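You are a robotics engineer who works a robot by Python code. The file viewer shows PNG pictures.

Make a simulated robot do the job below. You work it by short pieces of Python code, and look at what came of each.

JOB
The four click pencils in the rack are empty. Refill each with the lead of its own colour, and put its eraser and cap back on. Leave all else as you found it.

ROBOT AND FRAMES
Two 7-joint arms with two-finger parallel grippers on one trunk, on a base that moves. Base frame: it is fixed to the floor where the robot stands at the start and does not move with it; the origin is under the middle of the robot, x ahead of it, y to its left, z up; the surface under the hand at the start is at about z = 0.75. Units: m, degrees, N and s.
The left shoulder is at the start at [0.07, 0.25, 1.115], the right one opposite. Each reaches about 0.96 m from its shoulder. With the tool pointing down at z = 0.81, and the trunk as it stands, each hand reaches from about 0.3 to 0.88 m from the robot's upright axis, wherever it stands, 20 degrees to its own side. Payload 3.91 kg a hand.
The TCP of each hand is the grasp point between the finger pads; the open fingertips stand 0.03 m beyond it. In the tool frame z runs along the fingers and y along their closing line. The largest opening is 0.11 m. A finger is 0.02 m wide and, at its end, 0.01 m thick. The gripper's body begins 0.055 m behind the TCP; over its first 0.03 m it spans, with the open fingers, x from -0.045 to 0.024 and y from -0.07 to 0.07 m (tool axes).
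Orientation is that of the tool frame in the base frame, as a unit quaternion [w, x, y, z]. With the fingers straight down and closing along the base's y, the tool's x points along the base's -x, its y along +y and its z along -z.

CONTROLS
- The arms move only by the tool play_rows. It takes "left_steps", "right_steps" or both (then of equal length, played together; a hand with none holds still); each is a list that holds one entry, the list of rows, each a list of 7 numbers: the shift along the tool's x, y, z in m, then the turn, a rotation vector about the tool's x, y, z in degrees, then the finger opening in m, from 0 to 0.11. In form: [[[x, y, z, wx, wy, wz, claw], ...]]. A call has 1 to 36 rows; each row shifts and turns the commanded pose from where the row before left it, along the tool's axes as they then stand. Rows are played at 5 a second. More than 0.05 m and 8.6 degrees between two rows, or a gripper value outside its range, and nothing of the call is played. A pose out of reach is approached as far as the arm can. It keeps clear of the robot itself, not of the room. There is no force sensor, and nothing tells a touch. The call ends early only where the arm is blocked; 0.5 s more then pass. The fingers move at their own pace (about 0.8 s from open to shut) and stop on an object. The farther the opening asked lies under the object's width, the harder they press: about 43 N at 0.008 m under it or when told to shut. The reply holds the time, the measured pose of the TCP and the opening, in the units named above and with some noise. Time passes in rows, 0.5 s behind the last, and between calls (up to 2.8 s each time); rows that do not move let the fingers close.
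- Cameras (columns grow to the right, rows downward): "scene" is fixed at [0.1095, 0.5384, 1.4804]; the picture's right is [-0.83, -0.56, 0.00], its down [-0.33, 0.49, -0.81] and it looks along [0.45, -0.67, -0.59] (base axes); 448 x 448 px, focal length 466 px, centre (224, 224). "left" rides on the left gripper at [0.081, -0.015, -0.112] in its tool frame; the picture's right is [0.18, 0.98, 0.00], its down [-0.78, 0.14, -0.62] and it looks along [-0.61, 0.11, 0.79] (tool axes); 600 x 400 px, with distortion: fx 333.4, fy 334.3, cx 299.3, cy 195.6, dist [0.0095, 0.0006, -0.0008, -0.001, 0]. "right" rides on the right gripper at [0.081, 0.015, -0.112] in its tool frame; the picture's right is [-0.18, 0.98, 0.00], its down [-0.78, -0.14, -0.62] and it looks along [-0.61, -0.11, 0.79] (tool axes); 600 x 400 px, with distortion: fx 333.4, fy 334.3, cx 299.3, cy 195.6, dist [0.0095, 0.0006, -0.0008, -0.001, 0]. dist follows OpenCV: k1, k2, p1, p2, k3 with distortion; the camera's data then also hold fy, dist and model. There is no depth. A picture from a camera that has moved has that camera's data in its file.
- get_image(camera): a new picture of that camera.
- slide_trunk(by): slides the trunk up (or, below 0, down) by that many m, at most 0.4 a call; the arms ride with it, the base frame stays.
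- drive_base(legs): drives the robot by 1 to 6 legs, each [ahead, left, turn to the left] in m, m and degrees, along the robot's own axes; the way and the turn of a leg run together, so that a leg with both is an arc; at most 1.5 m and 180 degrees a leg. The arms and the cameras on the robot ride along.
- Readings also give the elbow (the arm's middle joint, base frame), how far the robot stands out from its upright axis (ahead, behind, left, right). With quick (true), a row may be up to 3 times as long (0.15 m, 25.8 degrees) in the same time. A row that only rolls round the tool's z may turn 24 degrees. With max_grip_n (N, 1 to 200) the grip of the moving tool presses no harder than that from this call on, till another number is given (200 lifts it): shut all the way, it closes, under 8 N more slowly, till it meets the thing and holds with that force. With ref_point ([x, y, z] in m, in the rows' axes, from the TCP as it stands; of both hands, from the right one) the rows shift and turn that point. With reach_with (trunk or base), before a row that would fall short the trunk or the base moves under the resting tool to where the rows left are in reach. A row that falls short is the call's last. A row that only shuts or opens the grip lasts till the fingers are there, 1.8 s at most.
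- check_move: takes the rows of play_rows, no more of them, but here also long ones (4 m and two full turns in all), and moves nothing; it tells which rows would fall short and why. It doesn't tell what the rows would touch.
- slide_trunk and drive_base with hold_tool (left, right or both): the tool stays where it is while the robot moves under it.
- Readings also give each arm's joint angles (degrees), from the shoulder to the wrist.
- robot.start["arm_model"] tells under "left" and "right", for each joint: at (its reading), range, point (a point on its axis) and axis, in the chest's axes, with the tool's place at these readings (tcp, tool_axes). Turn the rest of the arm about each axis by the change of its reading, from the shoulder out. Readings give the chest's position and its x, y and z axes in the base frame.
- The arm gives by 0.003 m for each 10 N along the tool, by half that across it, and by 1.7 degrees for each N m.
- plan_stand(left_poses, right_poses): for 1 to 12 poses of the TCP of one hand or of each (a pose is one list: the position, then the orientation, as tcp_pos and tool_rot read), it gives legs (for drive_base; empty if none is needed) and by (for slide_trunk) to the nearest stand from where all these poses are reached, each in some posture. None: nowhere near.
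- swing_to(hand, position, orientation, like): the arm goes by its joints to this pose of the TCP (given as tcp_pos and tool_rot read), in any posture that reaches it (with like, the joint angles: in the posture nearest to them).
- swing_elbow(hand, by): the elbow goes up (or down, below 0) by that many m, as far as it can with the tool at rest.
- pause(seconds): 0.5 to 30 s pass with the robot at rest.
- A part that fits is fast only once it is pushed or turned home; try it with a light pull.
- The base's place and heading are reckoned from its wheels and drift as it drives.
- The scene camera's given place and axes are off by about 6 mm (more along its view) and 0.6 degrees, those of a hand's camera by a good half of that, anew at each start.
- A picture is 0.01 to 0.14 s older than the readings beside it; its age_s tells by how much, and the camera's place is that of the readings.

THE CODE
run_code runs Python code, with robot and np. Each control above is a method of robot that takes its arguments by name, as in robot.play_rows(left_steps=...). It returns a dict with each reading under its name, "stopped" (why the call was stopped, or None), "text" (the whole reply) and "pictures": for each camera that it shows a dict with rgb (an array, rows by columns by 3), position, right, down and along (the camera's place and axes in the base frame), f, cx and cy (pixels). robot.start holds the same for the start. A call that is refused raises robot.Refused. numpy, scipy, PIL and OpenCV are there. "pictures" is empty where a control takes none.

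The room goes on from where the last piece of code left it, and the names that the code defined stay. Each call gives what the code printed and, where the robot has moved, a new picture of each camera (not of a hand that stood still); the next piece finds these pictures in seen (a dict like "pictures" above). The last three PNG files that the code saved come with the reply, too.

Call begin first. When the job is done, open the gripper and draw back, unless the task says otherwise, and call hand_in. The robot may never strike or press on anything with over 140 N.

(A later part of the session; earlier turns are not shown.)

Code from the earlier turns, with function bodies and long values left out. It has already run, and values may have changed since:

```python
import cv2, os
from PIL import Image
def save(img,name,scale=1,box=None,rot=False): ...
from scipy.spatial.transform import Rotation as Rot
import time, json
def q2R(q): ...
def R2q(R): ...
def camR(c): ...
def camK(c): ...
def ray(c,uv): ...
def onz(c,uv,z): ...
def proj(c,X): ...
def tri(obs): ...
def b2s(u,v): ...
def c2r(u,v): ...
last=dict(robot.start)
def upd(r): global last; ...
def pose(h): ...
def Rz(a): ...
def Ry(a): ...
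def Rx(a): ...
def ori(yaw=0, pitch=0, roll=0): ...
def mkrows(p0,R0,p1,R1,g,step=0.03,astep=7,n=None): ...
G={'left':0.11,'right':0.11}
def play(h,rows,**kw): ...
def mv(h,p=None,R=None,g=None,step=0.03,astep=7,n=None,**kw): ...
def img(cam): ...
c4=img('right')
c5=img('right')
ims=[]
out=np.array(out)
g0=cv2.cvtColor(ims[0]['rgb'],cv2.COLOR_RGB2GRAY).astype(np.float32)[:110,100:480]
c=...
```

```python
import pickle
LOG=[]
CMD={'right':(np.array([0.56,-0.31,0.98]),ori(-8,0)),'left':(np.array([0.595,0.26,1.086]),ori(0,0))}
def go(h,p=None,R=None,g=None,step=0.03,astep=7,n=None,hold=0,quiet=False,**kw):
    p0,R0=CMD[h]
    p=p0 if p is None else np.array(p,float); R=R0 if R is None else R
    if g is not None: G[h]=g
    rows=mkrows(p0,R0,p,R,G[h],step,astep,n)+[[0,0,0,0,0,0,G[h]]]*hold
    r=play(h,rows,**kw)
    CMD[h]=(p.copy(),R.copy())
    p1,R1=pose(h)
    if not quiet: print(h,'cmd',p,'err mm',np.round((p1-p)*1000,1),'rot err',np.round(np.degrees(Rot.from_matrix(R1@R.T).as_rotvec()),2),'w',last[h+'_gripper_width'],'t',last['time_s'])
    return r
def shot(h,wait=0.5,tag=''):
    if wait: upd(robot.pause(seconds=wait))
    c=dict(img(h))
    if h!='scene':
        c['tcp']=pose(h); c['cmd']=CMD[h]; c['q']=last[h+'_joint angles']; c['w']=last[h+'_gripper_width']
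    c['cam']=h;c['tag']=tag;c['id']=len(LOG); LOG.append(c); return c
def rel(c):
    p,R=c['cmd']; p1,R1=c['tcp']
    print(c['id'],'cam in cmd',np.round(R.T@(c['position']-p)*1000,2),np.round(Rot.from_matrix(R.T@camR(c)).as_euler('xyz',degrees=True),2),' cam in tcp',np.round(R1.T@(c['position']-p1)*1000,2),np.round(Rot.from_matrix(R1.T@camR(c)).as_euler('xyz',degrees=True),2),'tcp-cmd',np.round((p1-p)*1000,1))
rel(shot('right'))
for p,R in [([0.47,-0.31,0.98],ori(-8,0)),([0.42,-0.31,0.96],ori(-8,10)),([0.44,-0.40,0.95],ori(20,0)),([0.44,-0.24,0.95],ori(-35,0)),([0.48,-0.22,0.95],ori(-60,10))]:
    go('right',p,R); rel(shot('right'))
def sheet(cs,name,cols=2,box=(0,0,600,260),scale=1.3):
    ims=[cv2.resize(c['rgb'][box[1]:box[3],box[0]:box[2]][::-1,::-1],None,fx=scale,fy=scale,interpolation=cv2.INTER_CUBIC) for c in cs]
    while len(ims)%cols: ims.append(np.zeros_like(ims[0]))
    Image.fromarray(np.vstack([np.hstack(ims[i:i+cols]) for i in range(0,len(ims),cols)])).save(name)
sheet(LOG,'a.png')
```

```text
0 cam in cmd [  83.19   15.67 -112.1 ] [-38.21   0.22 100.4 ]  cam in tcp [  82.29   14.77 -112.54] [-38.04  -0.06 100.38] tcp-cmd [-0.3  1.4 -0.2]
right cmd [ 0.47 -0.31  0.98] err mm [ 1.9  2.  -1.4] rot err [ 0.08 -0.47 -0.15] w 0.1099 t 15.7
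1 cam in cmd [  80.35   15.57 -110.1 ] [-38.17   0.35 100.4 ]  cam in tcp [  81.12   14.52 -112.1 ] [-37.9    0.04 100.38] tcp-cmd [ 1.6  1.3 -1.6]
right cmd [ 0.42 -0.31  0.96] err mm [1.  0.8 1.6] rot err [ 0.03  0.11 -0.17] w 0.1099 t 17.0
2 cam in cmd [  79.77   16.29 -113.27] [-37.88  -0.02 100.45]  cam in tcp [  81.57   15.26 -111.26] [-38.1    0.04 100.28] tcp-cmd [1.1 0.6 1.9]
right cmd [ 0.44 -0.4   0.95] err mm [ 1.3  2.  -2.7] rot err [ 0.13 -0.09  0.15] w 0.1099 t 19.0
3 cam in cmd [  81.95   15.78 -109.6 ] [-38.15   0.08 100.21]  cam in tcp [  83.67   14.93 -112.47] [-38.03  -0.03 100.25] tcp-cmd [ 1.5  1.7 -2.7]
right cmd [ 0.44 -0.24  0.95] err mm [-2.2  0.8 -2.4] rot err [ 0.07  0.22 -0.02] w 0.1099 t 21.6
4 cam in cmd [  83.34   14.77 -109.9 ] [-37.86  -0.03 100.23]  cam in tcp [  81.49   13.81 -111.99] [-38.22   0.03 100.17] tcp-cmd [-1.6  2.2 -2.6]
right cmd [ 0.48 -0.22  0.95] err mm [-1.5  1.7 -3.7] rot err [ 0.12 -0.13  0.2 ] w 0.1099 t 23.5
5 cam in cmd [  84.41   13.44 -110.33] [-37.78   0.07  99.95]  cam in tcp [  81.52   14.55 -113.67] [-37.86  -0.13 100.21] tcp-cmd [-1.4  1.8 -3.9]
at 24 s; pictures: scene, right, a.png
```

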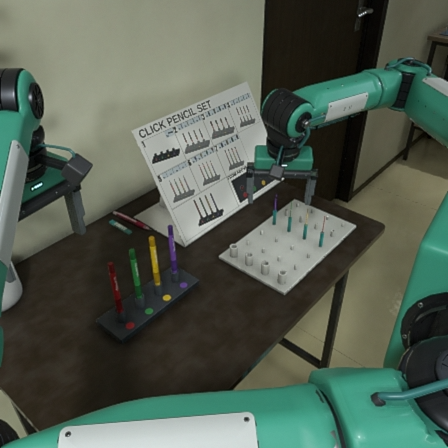

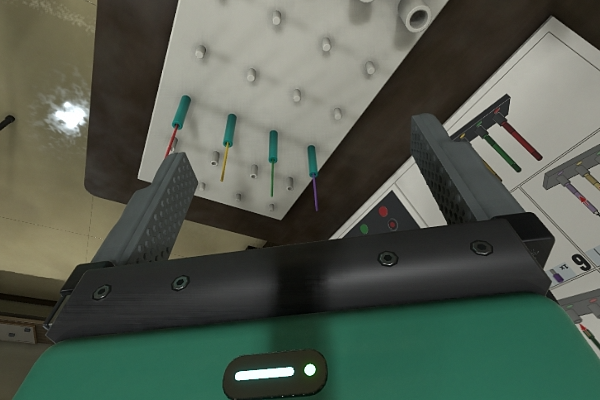

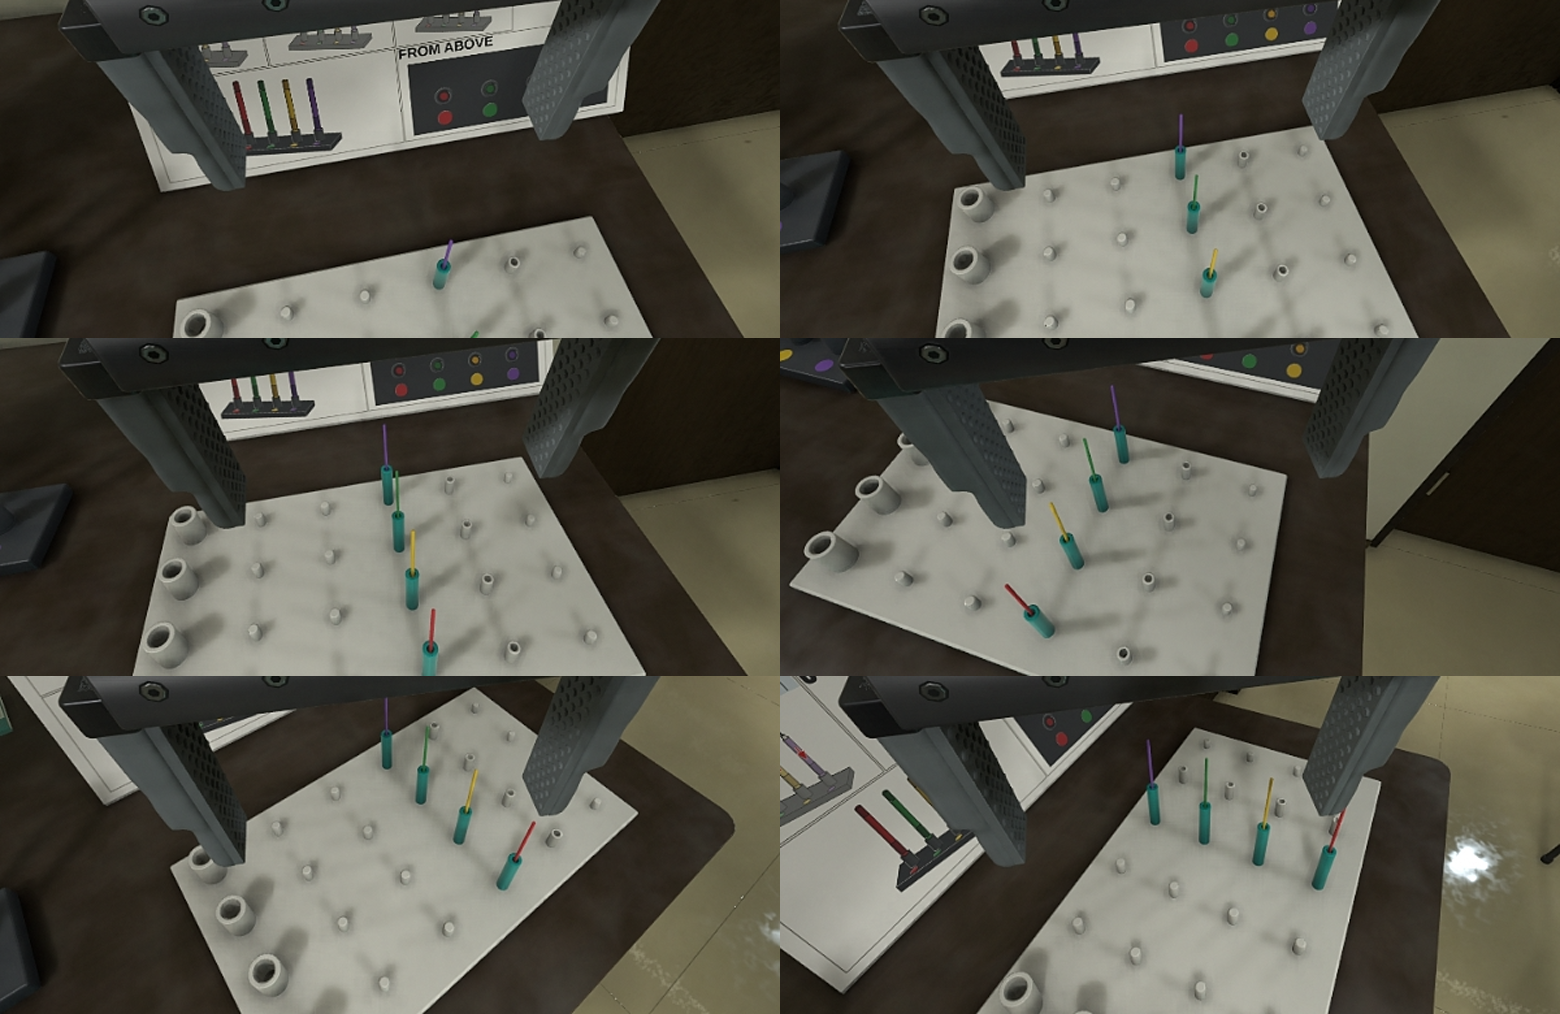

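```python
n0=len(LOG)
go('right',[0.50,-0.15,1.0],ori(-8,0))
for p,R in [([0.54,-0.02,1.0],ori(-8,0)),([0.55,0.04,0.98],ori(-8,15)),([0.54,0.03,0.93],ori(-8,35)),([0.55,-0.05,0.95],ori(30,25)),([0.58,-0.05,0.99],ori(50,0))]:
    go('right',p,R); rel(shot('right'))
sheet(LOG[n0:],'a.png')
```

```text
right cmd [ 0.5  -0.15  1.  ] err mm [-0.8 -0.2 -2. ] rot err [ 0.11 -0.01 -0.02] w 0.1099 t 26.7
right cmd [ 0.54 -0.02  1.  ] err mm [-0.5  0.3 -5.1] rot err [ 0.01  0.11 -0.02] w 0.1099 t 28.3
6 cam in cmd [  81.61   15.19 -108.7 ] [-37.86   0.03 100.25]  cam in tcp [  81.59   14.9  -113.5 ] [-38.    -0.05 100.22] tcp-cmd [-0.2  0.5 -5. ]
right cmd [0.55 0.04 0.98] err mm [-1.5  0.  -2.4] rot err [-0.24 -0.07  0.1 ] w 0.1099 t 29.8
7 cam in cmd [  84.98   12.92 -110.46] [-38.08  -0.12 100.11]  cam in tcp [  83.34   12.62 -112.09] [-38.08  -0.04 100.25] tcp-cmd [-1.1  0.5 -2. ]
right cmd [0.54 0.03 0.93] err mm [ 0.9  1.9 -1.1] rot err [-0.13 -0.01  0.02] w 0.1099 t 31.9
8 cam in cmd [  81.91   17.75 -111.31] [-37.96   0.02 100.1 ]  cam in tcp [  81.71   15.59 -112.63] [-37.92   0.11 100.19] tcp-cmd [ 0.9  2.  -1.1]
right cmd [ 0.55 -0.05  0.95] err mm [-0.3  0.8  0. ] rot err [ 0.25  0.07 -0.13] w 0.1099 t 34.1
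9 cam in cmd [  82.84   15.33 -112.33] [-38.13   0.1  100.28]  cam in tcp [  82.32   14.61 -112.5 ] [-38.     0.04 100.09] tcp-cmd [-0.5  0.3 -0.1]
right cmd [ 0.58 -0.05  0.99] err mm [-1.7  1.  -2.5] rot err [0.21 0.1  0.05] w 0.1099 t 36.7
10 cam in cmd [  81.96   16.47 -109.7 ] [-38.08   0.15 100.1 ]  cam in tcp [  81.49   15.09 -112.48] [-38.02  -0.07 100.16] tcp-cmd [-1.6  1.  -2.7]
at 37 s; pictures: scene, right, a.png
```

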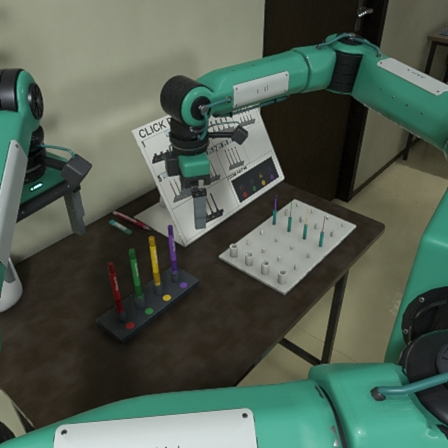

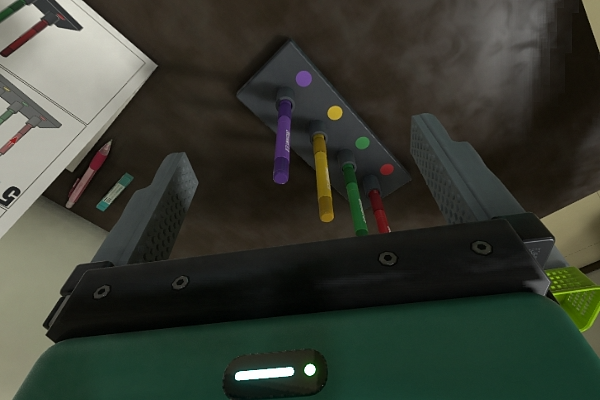

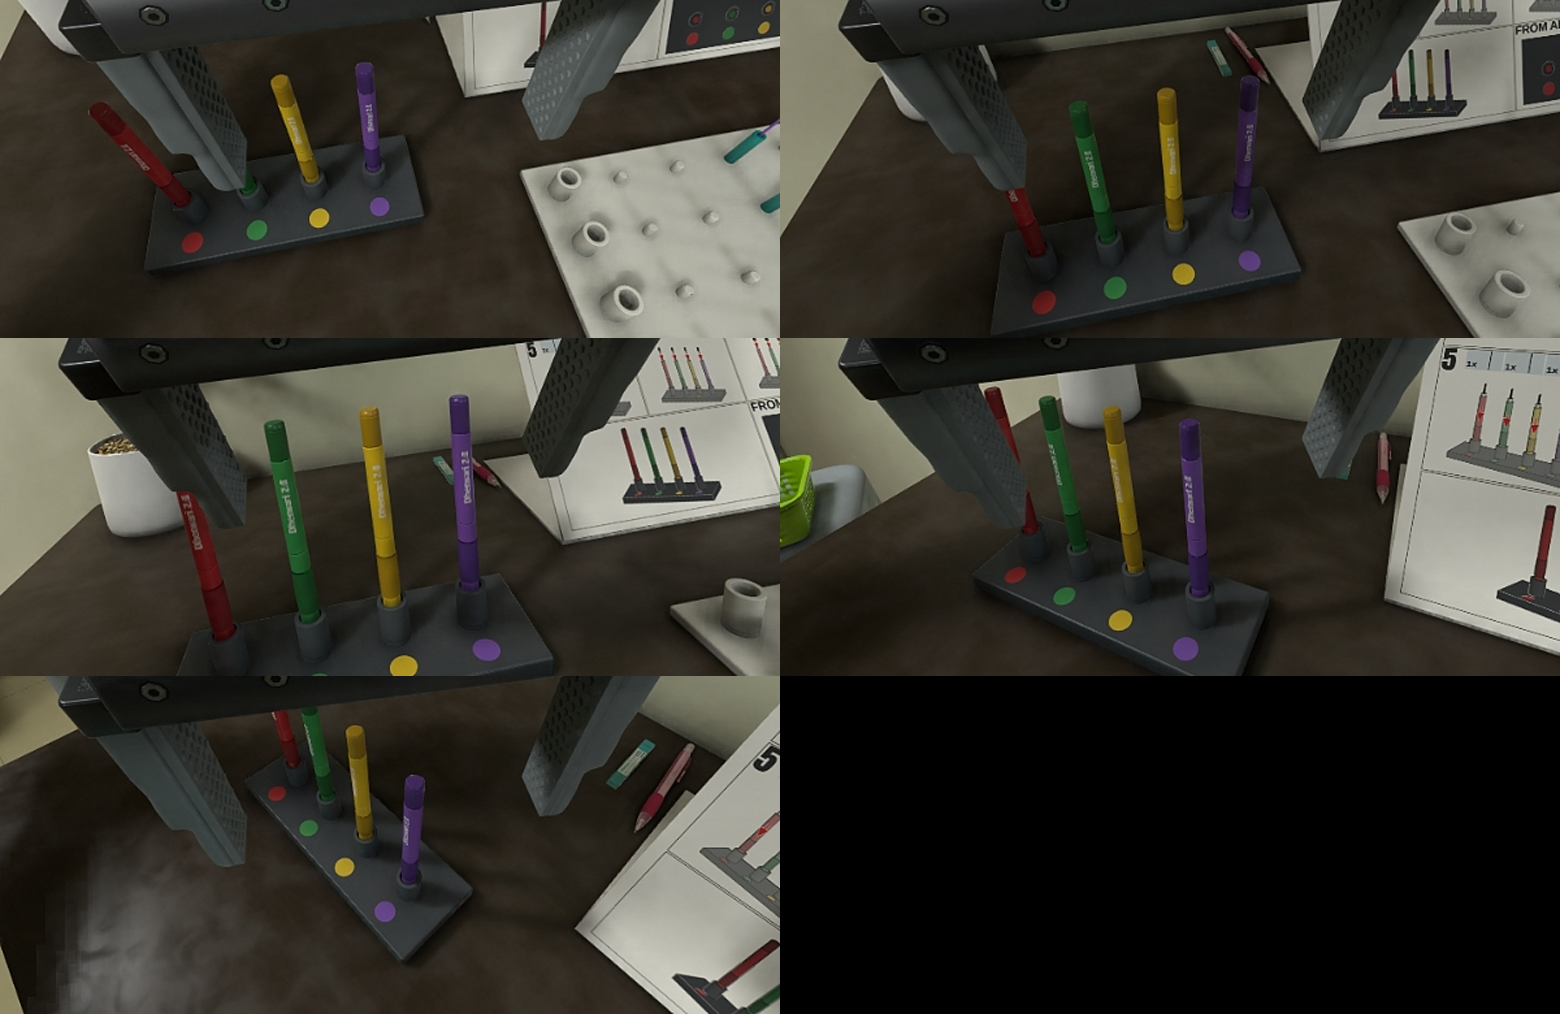

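```python
from scipy.optimize import least_squares
# gripper mask for open right hand
mR=np.ones((400,600),np.uint8)*255
cv2.fillPoly(mR,[np.array([(0,400),(30,330),(65,262),(88,255),(125,195),(160,148),(190,146),(203,185),(176,252),(440,215),(405,150),(405,108),(440,108),(455,135),(478,138),(530,207),(562,235),(562,290),(600,340),(600,400)])],0)
sift=cv2.SIFT_create(contrastThreshold=0.015,edgeThreshold=12)
def feats(c,mask):
    g=cv2.cvtColor(c['rgb'],cv2.COLOR_RGB2GRAY)
    g2=cv2.resize(g,None,fx=2,fy=2,interpolation=cv2.INTER_CUBIC)
    k,d=sift.detectAndCompute(g2,cv2.resize(mask,None,fx=2,fy=2,interpolation=cv2.INTER_NEAREST))
    uv=(np.array([x.pt for x in k])-0.25+0.5)/2-0.5
    d=np.sqrt(d/d.sum(1,keepdims=True))
    return uv,d.astype(np.float32)
for c in LOG: c['ft']=feats(c,mR)
def rays(c,uv):
    p=cv2.undistortPoints(np.array(uv,float)[:,None],camK(c),np.array(c.get('dist',np.zeros(5)),float))[:,0]
    v=np.c_[p,np.ones(len(p))]@camR(c).T
    return v/np.linalg.norm(v,axis=1,keepdims=True)
def match(a,b,tol=8):
    ua,da=a['ft'];ub,db=b['ft']
    D=da@db.T
    j=D.argmax(1);i=np.arange(len(j)); mutual=D.argmax(0)[j]==i
    s=np.sort(D,1); ratio=np.sqrt(np.maximum(2-2*s[:,-1],0))/np.sqrt(2-2*s[:,-2])
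    ok=mutual&(ratio<0.78)
    i,j=i[ok],j[ok]
    if len(i)==0: return []
    va,vb=rays(a,ua[i]),rays(b,ub[j]); t=b['position']-a['position']
    n=np.cross(va,t); n/=np.linalg.norm(n,axis=1,keepdims=True)
    e=np.abs((n*vb).sum(1))*333
    return list(zip(i[e<tol],j[e<tol]))
N=len(LOG);cnt=np.zeros((N,N),int);M={}
for a in range(N):
    for b in range(a+1,N):
        M[a,b]=match(LOG[a],LOG[b]);cnt[a,b]=len(M[a,b])
print([len(c['ft'][0]) for c in LOG]);print(cnt)
save(LOG[8]['rgb'],'a.png',4,(130,0,500,250),rot=True)
```

```text
[1207, 825, 907, 847, 1063, 1609, 1395, 1459, 2076, 1681, 1345]
[[  0  55  48   3   7  25  34  77  43   5  10]
 [  0   0 101  15  17  25   8  47  16   3   4]
 [  0   0   0  10  25  23  12  45  32   0   2]
 [  0   0   0   0  12   4   7   4   1   2   1]
 [  0   0   0   0   0  32   4   2   5   5   7]
 [  0   0   0   0   0   0  11  17  14  29  15]
 [  0   0   0   0   0   0   0  52  15  14  23]
 [  0   0   0   0   0   0   0   0 106  16  14]
 [  0   0   0   0   0   0   0   0   0  15  10]
 [  0   0   0   0   0   0   0   0   0   0  64]
 [  0   0   0   0   0   0   0   0   0   0   0]]
at 37 s; pictures: a.png
```

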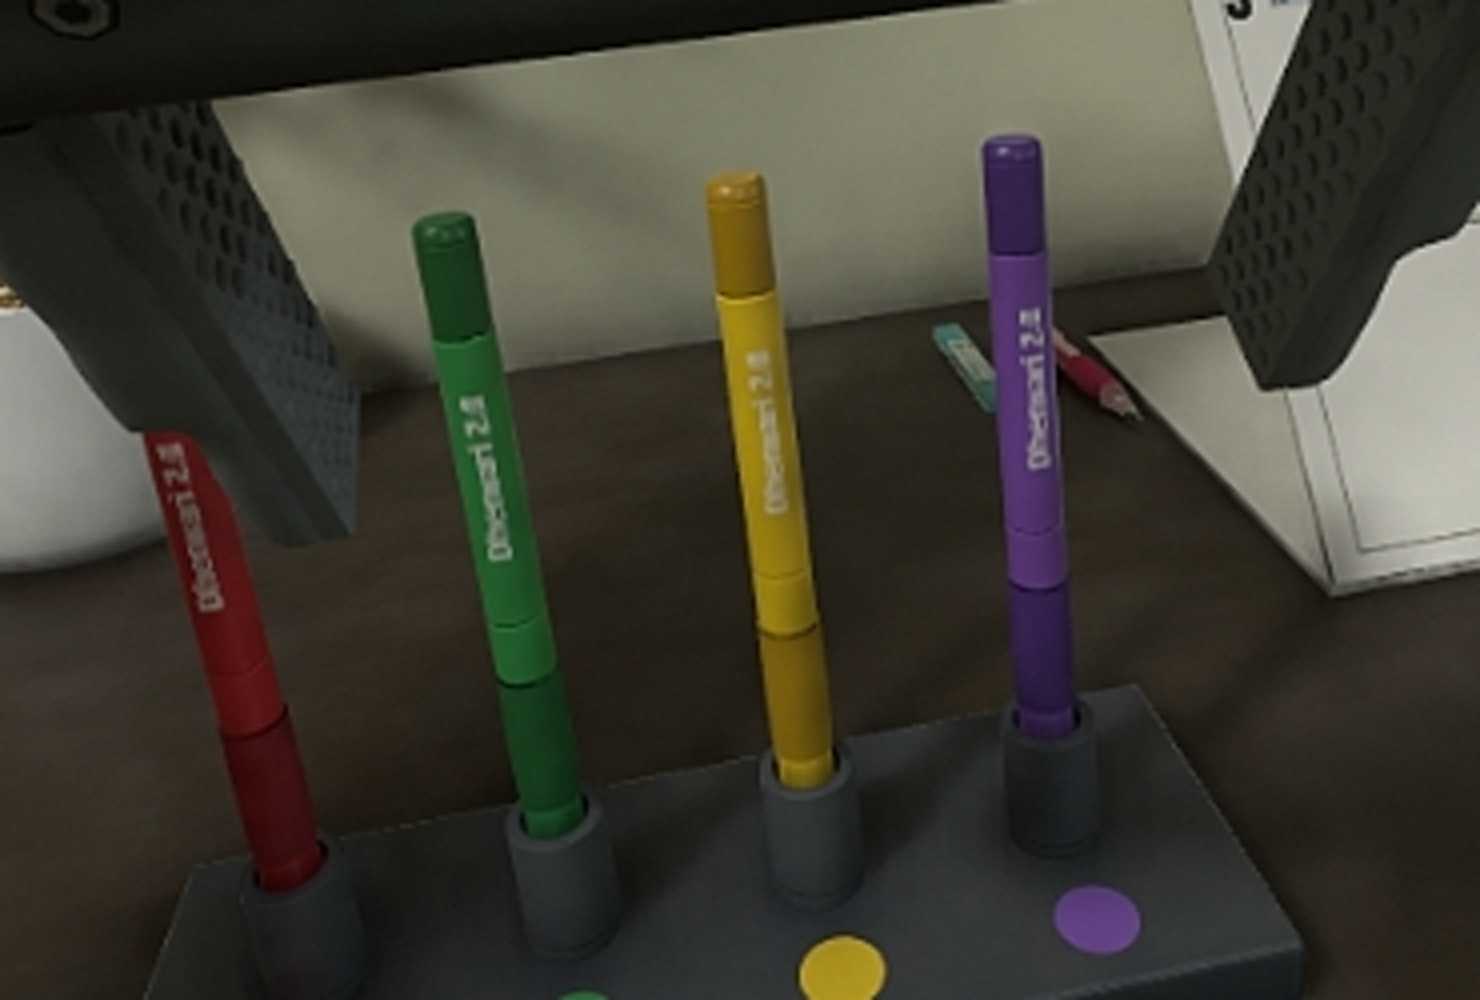

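```python
from scipy.sparse import lil_matrix
def tracks_from(M,ids):
    par={}
    def f(x):
        while par.setdefault(x,x)!=x: x=par[x]
        return x
    for (a,b),m in M.items():
        if a in ids and b in ids:
            for i,j in m:
                ka=(a,)+tuple(np.round(LOG[a]['ft'][0][i],2));kb=(b,)+tuple(np.round(LOG[b]['ft'][0][j],2))
                par[f(ka)]=f(kb)
    T={}
    for x in list(par): T.setdefault(f(x),[]).append(x)
    out=[]
    for t in T.values():
        if len({x[0] for x in t})!=len(t): continue
        obs=[(LOG[x[0]],x[1:]) for x in t]
        X,e=tri(obs)
        if np.abs(e).max()<8 and 0.2<X[0]<1.3 and 0.7<X[2]<1.1: out.append((X,t))
    return out
def normpts(c,uv): return cv2.undistortPoints(np.array(uv,float).reshape(-1,1,2),camK(c),np.array(c.get('dist',np.zeros(5)),float))[:,0]
def BA(T,ids,sp=0.001,sr=0.15,src='cam',verbose=True,he0=None):
    idx={k:i for i,k in enumerate(ids)}
    ci=np.array([idx[x[0]] for X,t in T for x in t]);pi=np.array([k for k,(X,t) in enumerate(T) for x in t])
    n=np.array([normpts(LOG[x[0]],x[1:])[0] for X,t in T for x in t])
    P0=np.array([LOG[k]['position'] for k in ids]);R0=np.array([camR(LOG[k]) for k in ids])
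    hand=np.array([0 if LOG[k]['cam']=='right' else 1 for k in ids])
    nc=len(ids)
    def unpack(x):
        he=x[:12].reshape(2,6);d=x[12:12+6*nc].reshape(nc,6);X=x[12+6*nc:].reshape(-1,3)
        Rr=Rot.from_rotvec(d[:,3:]).as_matrix()@R0
        Pp=P0+d[:,:3]+np.einsum('nij,nj->ni',Rr,he[hand,:3])
        Rr=Rr@Rot.from_rotvec(he[hand,3:]).as_matrix()
        return he,d,X,Pp,Rr
    def res(x,w):
        he,d,X,Pp,Rr=unpack(x)
        Y=np.einsum('nji,nj->ni',Rr[ci],X[pi]-Pp[ci])
        r=(Y[:,:2]/Y[:,2:]-n)*333/0.35*w[:,None]
        return np.r_[r.ravel(),(d[:,:3]/sp).ravel(),(d[:,3:]/np.radians(sr)).ravel(),(he[:,:3]/0.004).ravel(),(he[:,3:]/np.radians(0.5)).ravel()]
    x=np.r_[np.zeros(12+6*nc),np.array([X for X,t in T]).ravel()]
    w=np.ones(len(ci))
    no=len(ci)
    for it in range(25):
        r=res(x,w);J=np.zeros((len(r),len(x)))
        for k in range(12+6*nc):
            dx=np.zeros(len(x));dx[k]=1e-6;J[:,k]=(res(x+dx,w)-r)/1e-6
        for a in range(3):
            dx=np.zeros(len(x));dx[12+6*nc+a::3]=1e-6;dr=(res(x+dx,w)-r)/1e-6
            J[np.arange(2*no),12+6*nc+3*np.repeat(pi,2)+a]=dr[:2*no]
        from scipy.sparse import csr_matrix,identity
        from scipy.sparse.linalg import spsolve
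        Js=csr_matrix(J);H=(Js.T@Js+identity(len(x))*100).tocsc()
        x=x-spsolve(H,Js.T@r)
        e=np.linalg.norm(res(x,np.ones(no))[:2*no].reshape(-1,2),axis=1)
        s=max(1.5,8-it)
        w=1/np.sqrt(1+(e/s)**2)
    he,d,X,Pp,Rr=unpack(x)
    if verbose:
        Cv=np.linalg.inv(H.toarray())
        print('n',len(T),'median err px',np.median(e)*0.35)
        print('he mm',he[:,:3]*1000,'deg',np.degrees(he[:,3:]));print('sd',np.sqrt(np.diag(Cv))[:12].reshape(2,6)*[1000,1000,1000,57.3,57.3,57.3])
        for k,i in idx.items():
            c=LOG[k]; print(k,'d mm',np.round(d[i,:3]*1000,2),'deg',np.round(np.degrees(d[i,3:]),2),'nobs',((ci==i)&(e<3)).sum())
    return he,d,X,Pp,Rr,e
ids=list(range(N));T=tracks_from(M,ids)
t0=time.time();he,d,X,Pp,Rr_,e=BA(T,ids);print(time.time()-t0)
for i,k in enumerate(ids):
    c=LOG[k];p,R=c['cmd'];p1,R1=c['tcp']
    print(k,np.round(R.T@(Pp[i]-p)*1000,2),np.round(Rot.from_matrix(R.T@Rr_[i]).as_euler('xyz',degrees=True),2),np.round(R1.T@(Pp[i]-p1)*1000,2),np.round(Rot.from_matrix(R1.T@Rr_[i]).as_euler('xyz',degrees=True),2))
```

```text
n 523 median err px 0.17245349443452127
he mm [[-0.4366 -0.663  -4.4394]
 [ 0.      0.      0.    ]] deg [[-0.1449  0.5638 -0.111 ]
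 [ 0.      0.      0.    ]]
sd [[0.7394 1.3395 1.2639 0.1181 0.1134 0.1084]
 [3.9968 3.9968 3.9968 0.4981 0.4981 0.4981]]
0 d mm [-0.35  0.1   0.36] deg [ 0.02 -0.04  0.01] nobs 111
1 d mm [-0.69  0.32 -0.32] deg [-0.1   0.07  0.1 ] nobs 92
2 d mm [-0.02  0.01  0.48] deg [-0.03  0.16  0.17] nobs 90
3 d mm [0.98 0.04 0.12] deg [ 0.01  0.03 -0.07] nobs 28
4 d mm [-0.25 -0.02  0.37] deg [0.04 0.08 0.04] nobs 50
5 d mm [-0.1  -0.23 -1.5 ] deg [-0.03 -0.11 -0.02] nobs 77
6 d mm [ 1.06 -0.43 -0.16] deg [0.13 0.02 0.02] nobs 88
7 d mm [ 0.31  1.43 -0.26] deg [ 0.03 -0.06  0.1 ] nobs 175
8 d mm [-0.48 -0.97 -0.63] deg [ 0.   -0.15 -0.11] nobs 148
9 d mm [-0.44  0.76  1.09] deg [-0.03  0.   -0.19] nobs 90
10 d mm [-0.02 -1.    0.45] deg [ 0.07 -0.04 -0.03] nobs 72
4.651009798049927
0 [  86.85   15.87 -115.54] [-38.38   0.62  99.95] [  85.93   14.99 -115.99] [-38.22   0.34  99.93]
1 [  84.37   15.93 -112.86] [-38.28   0.6   99.87] [  85.12   14.89 -114.88] [-38.     0.3   99.85]
2 [  82.97   16.44 -116.85] [-37.88   0.31  99.85] [  84.79   15.4  -114.83] [-38.1    0.37  99.68]
3 [  84.3    15.62 -112.8 ] [-38.27   0.47  99.84] [  86.01   14.78 -115.68] [-38.15   0.36  99.88]
4 [  86.8    14.76 -113.37] [-37.92   0.32  99.75] [  84.98   13.8  -115.44] [-38.28   0.38  99.69]
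5 [  87.8    13.36 -111.93] [-37.99   0.54  99.54] [  84.91   14.49 -115.27] [-38.06   0.34  99.81]
6 [  83.77   15.05 -111.64] [-37.94   0.52  99.79] [  83.76   14.77 -116.43] [-38.08   0.44  99.77]
7 [  88.23   14.52 -113.26] [-38.27   0.32  99.58] [  86.59   14.22 -114.89] [-38.27   0.41  99.72]
8 [  85.84   16.86 -114.08] [-38.27   0.38  99.76] [  85.64   14.7  -115.39] [-38.22   0.47  99.85]
9 [  85.67   16.37 -116.41] [-38.28   0.37 100.01] [  85.14   15.64 -116.58] [-38.14   0.31  99.81]
10 [  86.03   15.98 -113.23] [-38.31   0.55  99.7 ] [  85.56   14.61 -116.02] [-38.25   0.33  99.76]
at 37 s; pictures: none, as the robot has not moved
```

```python
HE={'right':he[0].copy(),'left':np.zeros(6)}
def setpose(c,Pp,R):
    o={k:c[k] for k in c if k not in('k',)}
    o['position']=np.array(Pp);o['right'],o['down'],o['along']=R[:,0].copy(),R[:,1].copy(),R[:,2].copy();return o
for i,k in enumerate(ids): LOG[k]['k']=setpose(LOG[k],Pp[i],Rr_[i])
def K(i): return LOG[i]['k']
MAP=(T,X.copy())
def rect(c,X0,w=0.03,z0=-0.04,z1=0.02,res=0.0001,az=None):
    X0=np.array(X0,float)
    d=X0-c['position'];d[2]=0;d/=np.linalg.norm(d)
    if az is not None: d=np.array([np.cos(np.radians(az)),np.sin(np.radians(az)),0])
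    r=np.array([d[1],-d[0],0])
    us=np.arange(-w/2,w/2+1e-9,res);zs=np.arange(z1,z0-1e-9,-res)
    U,Z=np.meshgrid(us,zs)
    Pw=X0+U[...,None]*r+Z[...,None]*np.array([0,0,1.])
    uv=projN(c,Pw.reshape(-1,3)).reshape(U.shape+(2,)).astype(np.float32)
    im=cv2.remap(c['rgb'],uv[...,0],uv[...,1],cv2.INTER_CUBIC)
    return im,us,zs+X0[2],r,d
def projN(c,X):
    Y=(np.atleast_2d(X)-c['position'])@camR(c);x=Y[:,0]/Y[:,2];y=Y[:,1]/Y[:,2]
    k1,k2,p1,p2,k3=c.get('dist',np.zeros(5));r2=x*x+y*y;s=1+k1*r2+k2*r2*r2
    xd=x*s+2*p1*x*y+p2*(r2+2*x*x);yd=y*s+p1*(r2+2*y*y)+2*p2*x*y
    return np.c_[c['f']*xd+c['cx'],c.get('fy',c['f'])*yd+c['cy']]
def rectv(c,X0,gain=1.4,label='',**kw):
    im,us,zs,r,d=rect(c,X0,**kw)
    im=np.clip(255*(im/255.*gain)**0.8,0,255).astype(np.uint8).copy()
    res=us[1]-us[0]
    for z in np.arange(np.ceil(zs[-1]*1000),zs[0]*1000):
        y=int(round((zs[0]-z/1000)/res));L=14 if z%5==0 else 5
        if z%5==0 or res<0.00021: cv2.line(im,(0,y),(L,y),(0,255,255),1);cv2.line(im,(im.shape[1]-L,y),(im.shape[1],y),(0,255,255),1)
        if z%10==0: cv2.putText(im,'%d'%z,(16,y+4),0,0.4,(0,255,255),1)
    for u in np.arange(np.ceil(us[0]*1000),us[-1]*1000):
        x=int(round((u/1000-us[0])/res));L=14 if u%5==0 else 5
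        cv2.line(im,(x,im.shape[0]-L),(x,im.shape[0]),(0,255,255),1)
        if u==0:
            for y in range(0,im.shape[0],12): cv2.line(im,(x,y),(x,y+2),(255,255,255),1)
    cv2.putText(im,'%s#%s az%.0f'%(label,c.get('id',''),np.degrees(np.arctan2(d[1],d[0]))),(40,14),0,0.45,(255,255,0),1)
    return im
def hs(ims,name=None):
    H=max(i.shape[0] for i in ims);o=np.hstack([np.pad(i,((0,H-i.shape[0]),(0,3),(0,0))) for i in ims])
    if name: Image.fromarray(o).save(name)
    return o
def vs(ims,name=None):
    W=max(i.shape[1] for i in ims);o=np.vstack([np.pad(i,((0,3),(0,W-i.shape[1]),(0,0))) for i in ims])
    if name: Image.fromarray(o).save(name)
    return o
def sh(k,n0,u,v,cols=2,box=(0,0,600,260),scale=1.3):
    i=k-n0;W=(box[2]-box[0])*scale;H=(box[3]-box[1])*scale
    return (K(k),(box[2]-0.5-(u-(i%cols)*W)/scale,box[3]-0.5-(v-(i//cols)*H)/scale))
tops={'purple':[(6,365,68),(7,1250,81),(8,458,399),(9,1189,424),(10,415,781)],'yellow':[(6,280,81),(7,1166,94),(8,370,411),(9,1112,411),(10,355,731)],'green':[(7,1078,107),(8,274,424),(9,1047,400)],'red':[(6,99,109),(9,993,391)]}
PEN={}
for k,o in tops.items():
    Xk,e=tri([sh(a,6,u,v) for a,u,v in o]);PEN[k]=Xk;print(k,Xk,e)
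dots={'purple':[(6,379,206),(7,1249,261),(8,486,650),(9,1185,649),(10,385,912)],'yellow':[(6,319,218),(7,1183,274),(9,1120,620),(10,344,867)],'green':[(6,257,230),(7,1115,287),(9,1064,596),(10,309,828)],'red':[(6,192,242),(7,1044,302),(9,1015,575),(10,277,793)]}
DOT={}
for k,o in dots.items():
    Xk,e=tri([sh(a,6,u,v) for a,u,v in o]);DOT[k]=Xk;print(k,Xk,e)
hs([rectv(K(i),PEN['purple'],z0=-0.165,z1=0.01,res=0.00016,w=0.035) for i in (6,7,8,9,10)],'a.png');
```

```text
purple [ 0.6227 -0.0275  0.9127] [array([ 0.7, -0.5]), array([0.4, 0.6]), array([0.1, 0.9]), array([-0.3, -0.5]), array([-0.4, -1. ])]
yellow [0.6284 0.0219 0.9128] [array([ 0. , -0.6]), array([-0.2,  0.8]), array([1.1, 0.5]), array([ 0. , -0.3]), array([-0.4, -0.8])]
green [0.6343 0.0718 0.9127] [array([-0.2,  0.4]), array([ 0.2, -0. ]), array([ 0.1, -0.3])]
red [0.6413 0.1214 0.9123] [array([ 0., -0.]), array([-0.,  0.])]
purple [ 0.5968 -0.0245  0.7649] [array([-0. , -0.7]), array([-0. ,  0.2]), array([-0.1,  0. ]), array([-0.5,  0.1]), array([0. , 0.5])]
yellow [0.6024 0.0252 0.7658] [array([ 0.2, -0.3]), array([-0.2,  0.3]), array([-0.1, -0.1]), array([-0.1,  0.1])]
green [0.6085 0.0745 0.7658] [array([ 0.2, -0. ]), array([-0.1, -0.1]), array([-0.4,  0.1]), array([ 0.2, -0. ])]
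red [0.6145 0.1243 0.7659] [array([ 0.1, -0.4]), array([0.2, 0.4]), array([-0.3,  0.2]), array([ 0.1, -0.2])]
at 37 s; pictures: a.png
```

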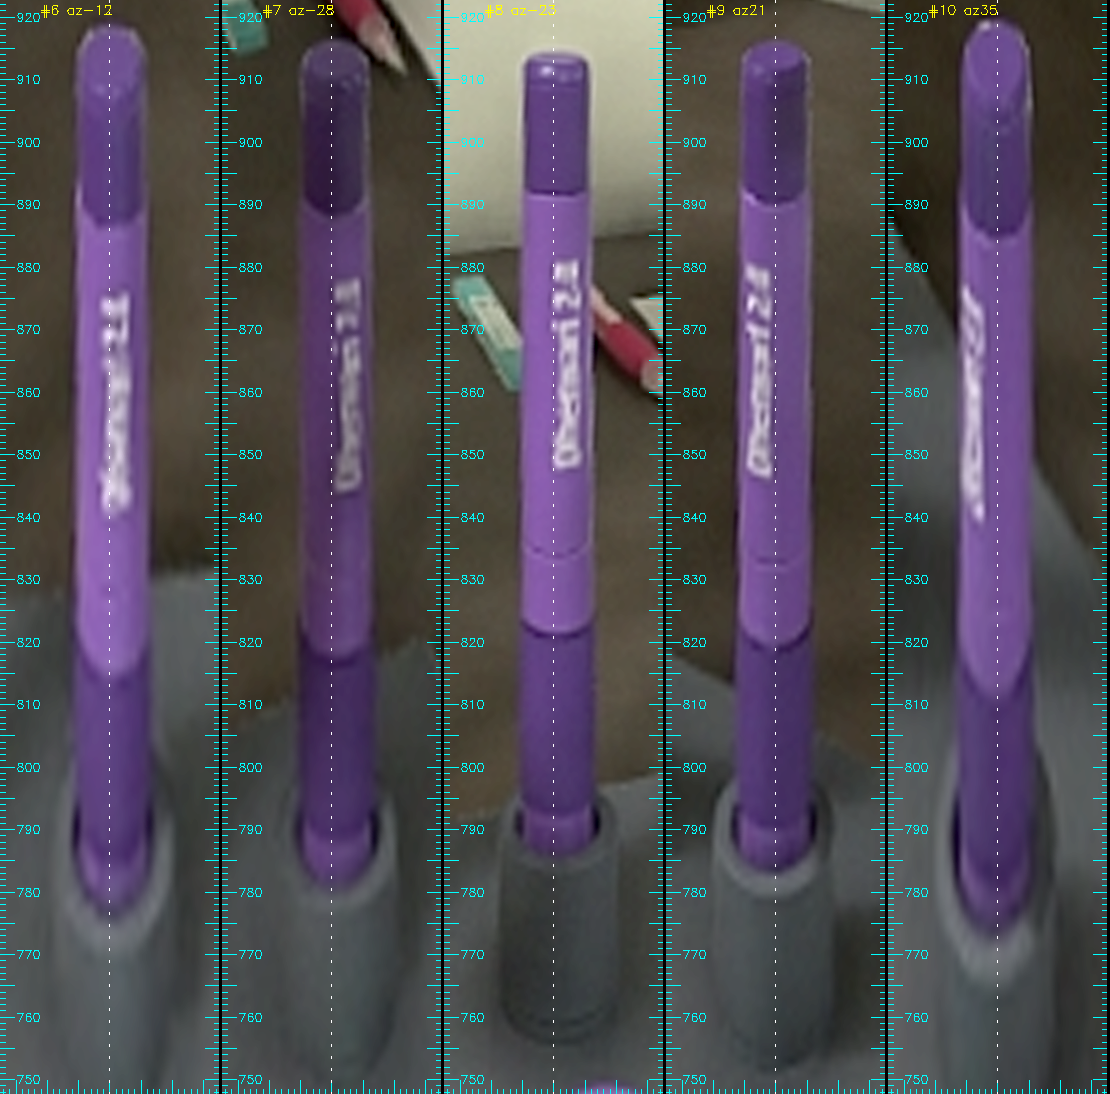

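```python
def T3(o):
    Xk,e=tri([sh(a,0,u,v) for a,u,v in o]);print(Xk,np.abs(e).max());return Xk
LEAD={'purple':T3([(0,451,241),(1,1181,115),(2,384,426),(3,1112,387),(5,1148,741)]),
'green':T3([(1,1196,176),(2,396,471),(3,1085,439),(5,1206,759)]),
'yellow':T3([(1,1215,249),(2,413,532),(3,1052,504),(4,475,770),(5,1271,779)]),
'red':T3([(2,433,610),(3,1007,586),(4,533,823)])}
SOC={'purple':T3([(0,514,261),(1,1244,155),(2,450,480),(3,1186,466),(5,1183,769)]),
'green':T3([(1,1261,208),(2,467,525),(3,1169,518),(4,471,758),(5,1230,784)]),
'yellow':T3([(1,1283,270),(2,488,579),(3,1148,579),(4,511,794),(5,1281,801)]),
'red':T3([(2,514,647),(3,1123,654),(4,557,833)])}
PEG={'purple':T3([(0,581,250),(1,1304,149),(2,509,474),(3,1253,487),(4,475,705),(5,1207,741)]),
'green':T3([(0,613,319),(1,1326,199),(2,531,517),(3,1241,542),(4,511,734),(5,1250,755)]),
'yellow':T3([(1,1352,258),(2,558,570),(3,1227,607)]),
'red':T3([(2,592,635),(4,596,801)])}
hs([rectv(K(i),LEAD['yellow'],z0=-0.10,z1=0.01,res=0.00012,w=0.025,gain=1.1) for i in (1,2,3,4,5)],'a.png');
vs([hs([rectv(K(i),SOC['green'],z0=-0.025,z1=0.012,res=0.0001,w=0.025,gain=1.1) for i in (1,2,3,4,5)]),hs([rectv(K(i),PEG['green'],z0=-0.025,z1=0.012,res=0.0001,w=0.025,gain=1.1) for i in (1,2,3,4,5)])],'b.png');
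```

```text
[ 0.5457 -0.3381  0.8459] 0.5
[ 0.5005 -0.3326  0.8462] 0.7
[ 0.4552 -0.3277  0.8456] 0.6
[ 0.4087 -0.3215  0.8464] 0.7
[ 0.5391 -0.3918  0.7716] 0.4
[ 0.4929 -0.3861  0.7719] 0.8
[ 0.4475 -0.3806  0.7719] 0.8
[ 0.4016 -0.3748  0.7736] 0.6
[ 0.5327 -0.4454  0.7646] 0.6
[ 0.4872 -0.44    0.7636] 0.9
[ 0.4409 -0.4339  0.7656] 0.2
[ 0.3962 -0.4305  0.7617] 0.1
at 37 s; pictures: a.png, b.png
```

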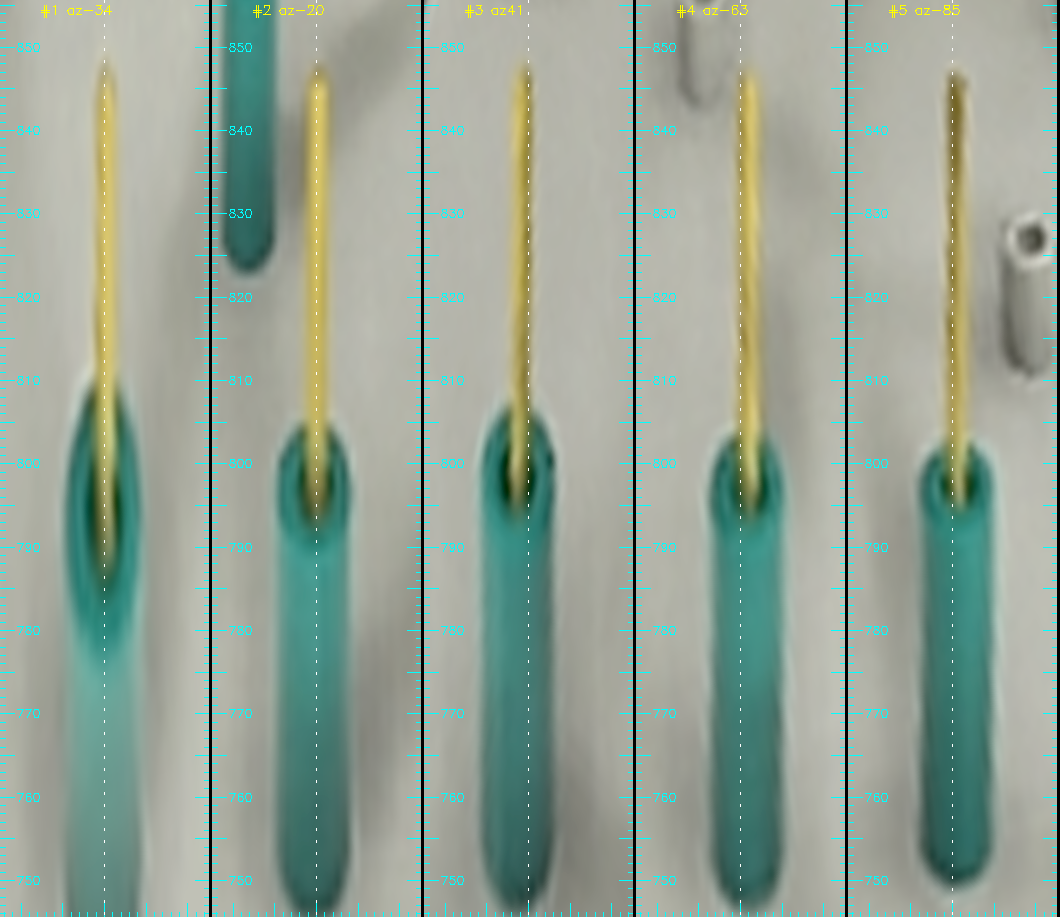

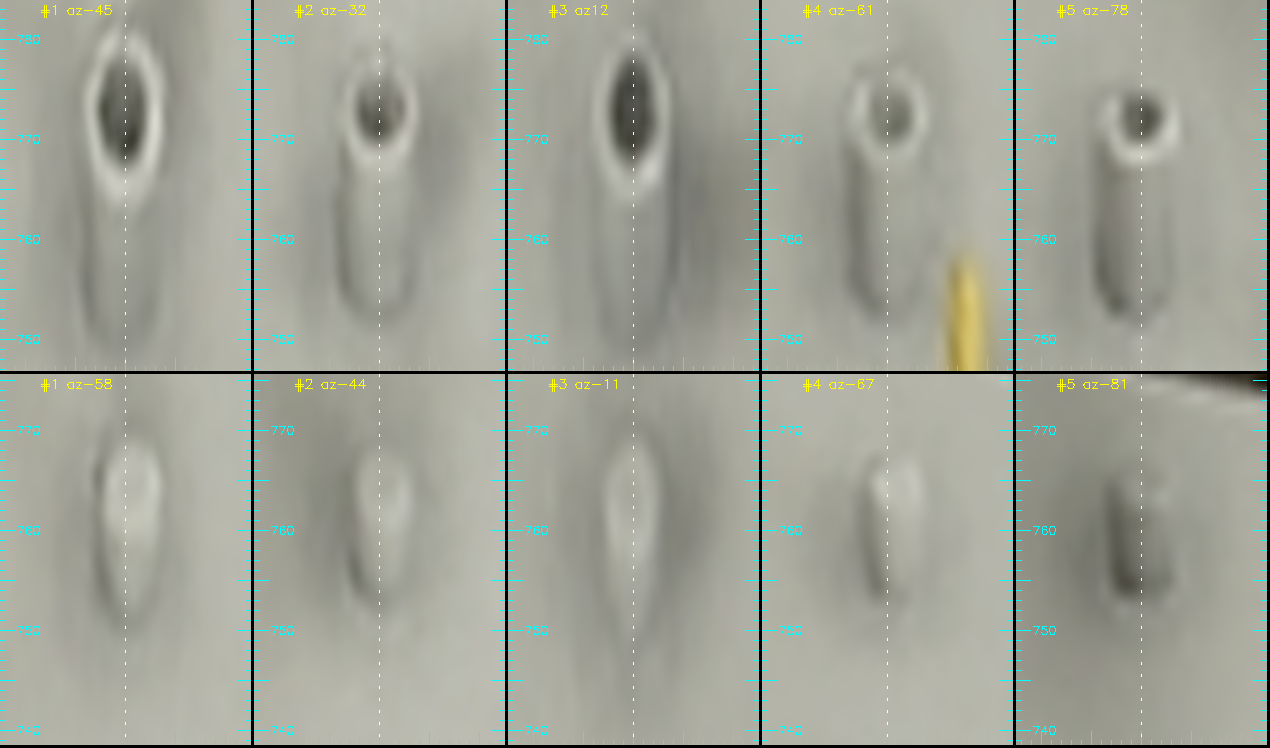

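```python
go('right',[0.56,-0.24,0.99],ori(0,10))
FS=[]
for g in (0.11,0.06,0.03,0.011,0.002):
    go('right',g=g,hold=3);FS.append(shot('right'))
sheet(FS,'a.png',cols=3,box=(130,80,470,260),scale=1.6)
RL=ori(-30,90,180)
print(RL)
pl=[0.56,0.12,0.95]
print(robot.plan_stand(left_poses=[list(pl)+R2q(RL)]))
p0,R0=CMD['left']
for sgn in (1,-1):
    rows=mkrows(p0,R0,p0+[-0.1,0,0],R0@Rz(90*sgn),0.11,n=1)+mkrows(p0+[-0.1,0,0],R0@Rz(90*sgn),np.array(pl),RL,0.11,n=1)
    print(robot.check_move(left_steps=[rows])['text'])
```

```text
right cmd [ 0.56 -0.24  0.99] err mm [-2.1  2.1 -2.4] rot err [0.1  0.13 0.12] w 0.1099 t 39.9
right cmd [ 0.56 -0.24  0.99] err mm [-2.1  2.1 -2.4] rot err [0.1  0.13 0.12] w 0.1099 t 40.8
right cmd [ 0.56 -0.24  0.99] err mm [-2.2  2.6 -2.3] rot err [0.1  0.24 0.12] w 0.0603 t 42.7
right cmd [ 0.56 -0.24  0.99] err mm [-1.9  1.9 -2.2] rot err [0.   0.36 0.  ] w 0.0303 t 44.4
right cmd [ 0.56 -0.24  0.99] err mm [-2.   2.5 -2.1] rot err [0.   0.02 0.  ] w 0.0115 t 46.1
right cmd [ 0.56 -0.24  0.99] err mm [-1.5  1.8 -1.4] rot err [0.   0.02 0.  ] w 0.0003 t 47.9
[[ 0.    -0.5    0.866]
 [-0.    -0.866 -0.5  ]
 [ 1.     0.    -0.   ]]
{'stopped': None, 'text': 'legs: []\nby: 0.0', 'legs': [], 'by': 0.0, 'pictures': {}}
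every row is in reach
every row is in reach
at 48 s; pictures: scene, right, a.png
```

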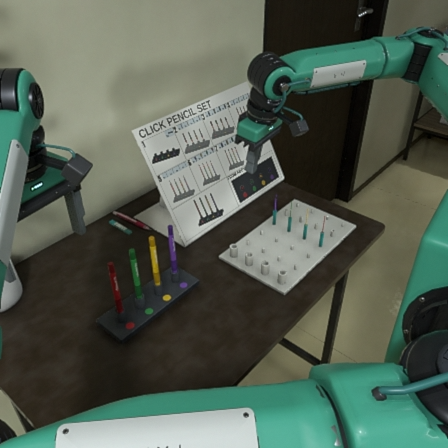

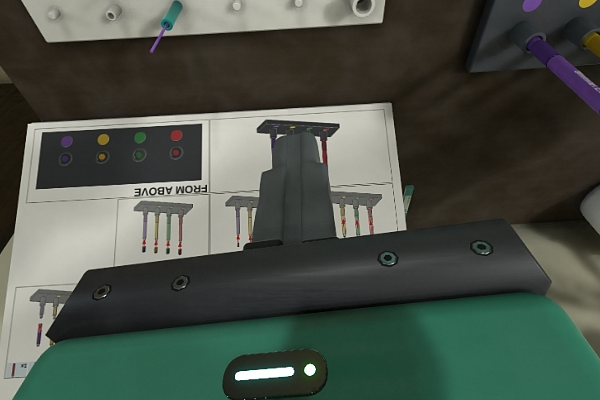

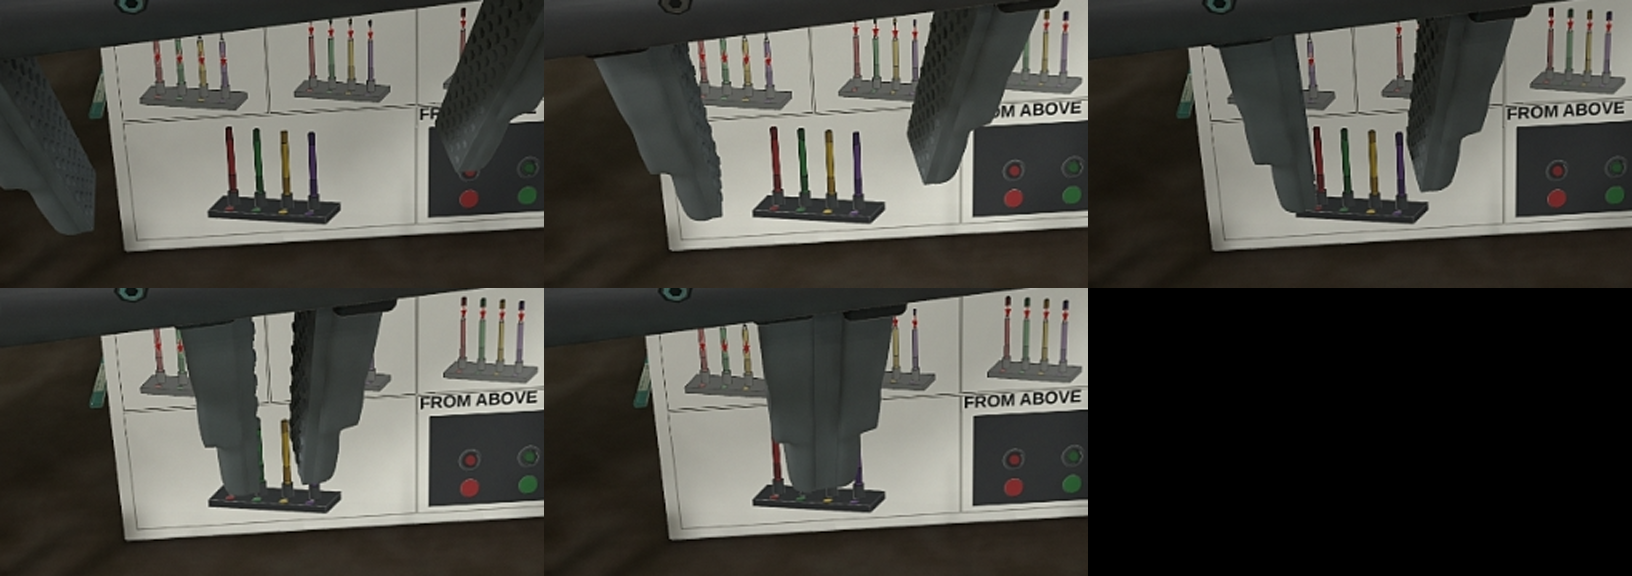

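```python
go('right',[0.50,-0.30,0.99],ori(0,0),g=0.03)
go('left',[0.50,0.24,1.06],ori(0,0,90),g=0.03);print(last['left_joint angles'],last['left_elbow'])
go('left',[0.50,0.22,1.04],ori(-20,45,135));print(last['left_joint angles'],last['left_elbow'])
```

```text
right cmd [ 0.5  -0.3   0.99] err mm [-0.1  0.4 -2.2] rot err [0.11 0.   0.11] w 0.03 t 49.5
left cmd [0.5  0.24 1.06] err mm [-2.  -0.2  2.2] rot err [ 0.08  0.08 -0.  ] w 0.0302 t 53.2
[97.6, 52.5, -77.4, 115.6, 102.4, -104.5, -24.9] [0.3242, 0.5546, 1.1546]
left cmd [0.5  0.22 1.04] err mm [-2.4  0.2  2.3] rot err [0.03 0.01 0.14] w 0.0302 t 56.1
[88.5, 67.0, -75.9, 139.4, 62.7, -71.7, -78.6] [0.2443, 0.6064, 1.1175]
at 56 s; pictures: scene, right, left
```

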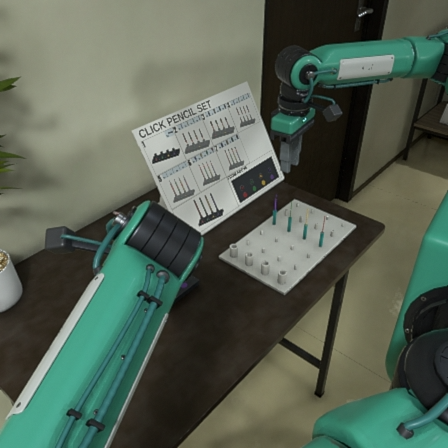

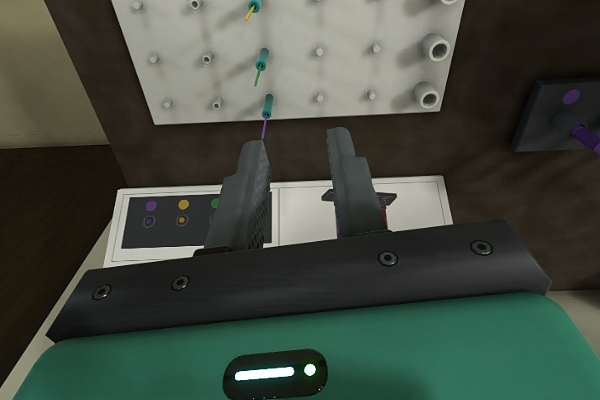

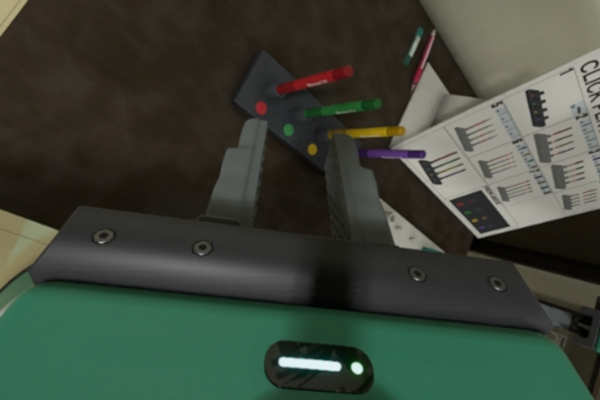

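```python
n0=len(LOG)
shot('left')
for p,R in [([0.53,0.19,0.99],ori(-30,65,180)),([0.54,0.15,0.95],ori(-30,85,180)),([0.54,0.10,0.92],ori(-25,90,180))]:
    go('left',p,R);print(last['left_joint angles'],last['left_elbow']);rel(shot('left'))
def sheetL(cs,name,cols=2,box=(0,0,600,260),scale=1.3):
    ims=[cv2.resize(c['rgb'][box[1]:box[3],box[0]:box[2]],None,fx=scale,fy=scale,interpolation=cv2.INTER_CUBIC) for c in cs]
    while len(ims)%cols: ims.append(np.zeros_like(ims[0]))
    Image.fromarray(np.vstack([np.hstack(ims[i:i+cols]) for i in range(0,len(ims),cols)])).save(name)
sheetL(LOG[n0:],'a.png');print(n0)
```

```text
left cmd [0.53 0.19 0.99] err mm [-1.1  0.9  1.7] rot err [ 0.14 -0.18  0.15] w 0.0302 t 58.5
[79.6, 69.1, -87.5, 138.7, 26.1, -44.6, -114.5] [0.2294, 0.6161, 1.0873]
17 cam in cmd [  83.51  -15.43 -113.62] [-37.82  -0.07  79.75]  cam in tcp [  82.86  -15.79 -111.06] [-38.08   0.11  79.76] tcp-cmd [-1.3  0.8  1.9]
left cmd [0.54 0.15 0.95] err mm [1.  0.3 1.4] rot err [-0.2   0.17  0.07] w 0.0302 t 60.2
[55.6, 61.4, -80.4, 134.2, -23.0, -42.3, -89.7] [0.243, 0.5924, 1.0026]
18 cam in cmd [  82.95  -17.41 -110.89] [-37.92  -0.19  79.52]  cam in tcp [  81.44  -16.61 -111.17] [-37.99   0.03  79.77] tcp-cmd [0.9 0.5 1.6]
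left cmd [0.54 0.1  0.92] err mm [-1.8  0.5  1.3] rot err [-0.18 -0.04  0.33] w 0.0302 t 62.1
[49.5, 49.4, -82.2, 130.6, -36.1, -54.9, -88.4] [0.2824, 0.5432, 0.9406]
19 cam in cmd [  80.5   -14.86 -113.41] [-37.83  -0.12  79.62]  cam in tcp [  79.46  -14.96 -111.64] [-37.97   0.02  79.77] tcp-cmd [-1.4  0.7  1.3]
16
at 63 s; pictures: scene, left, a.png
```

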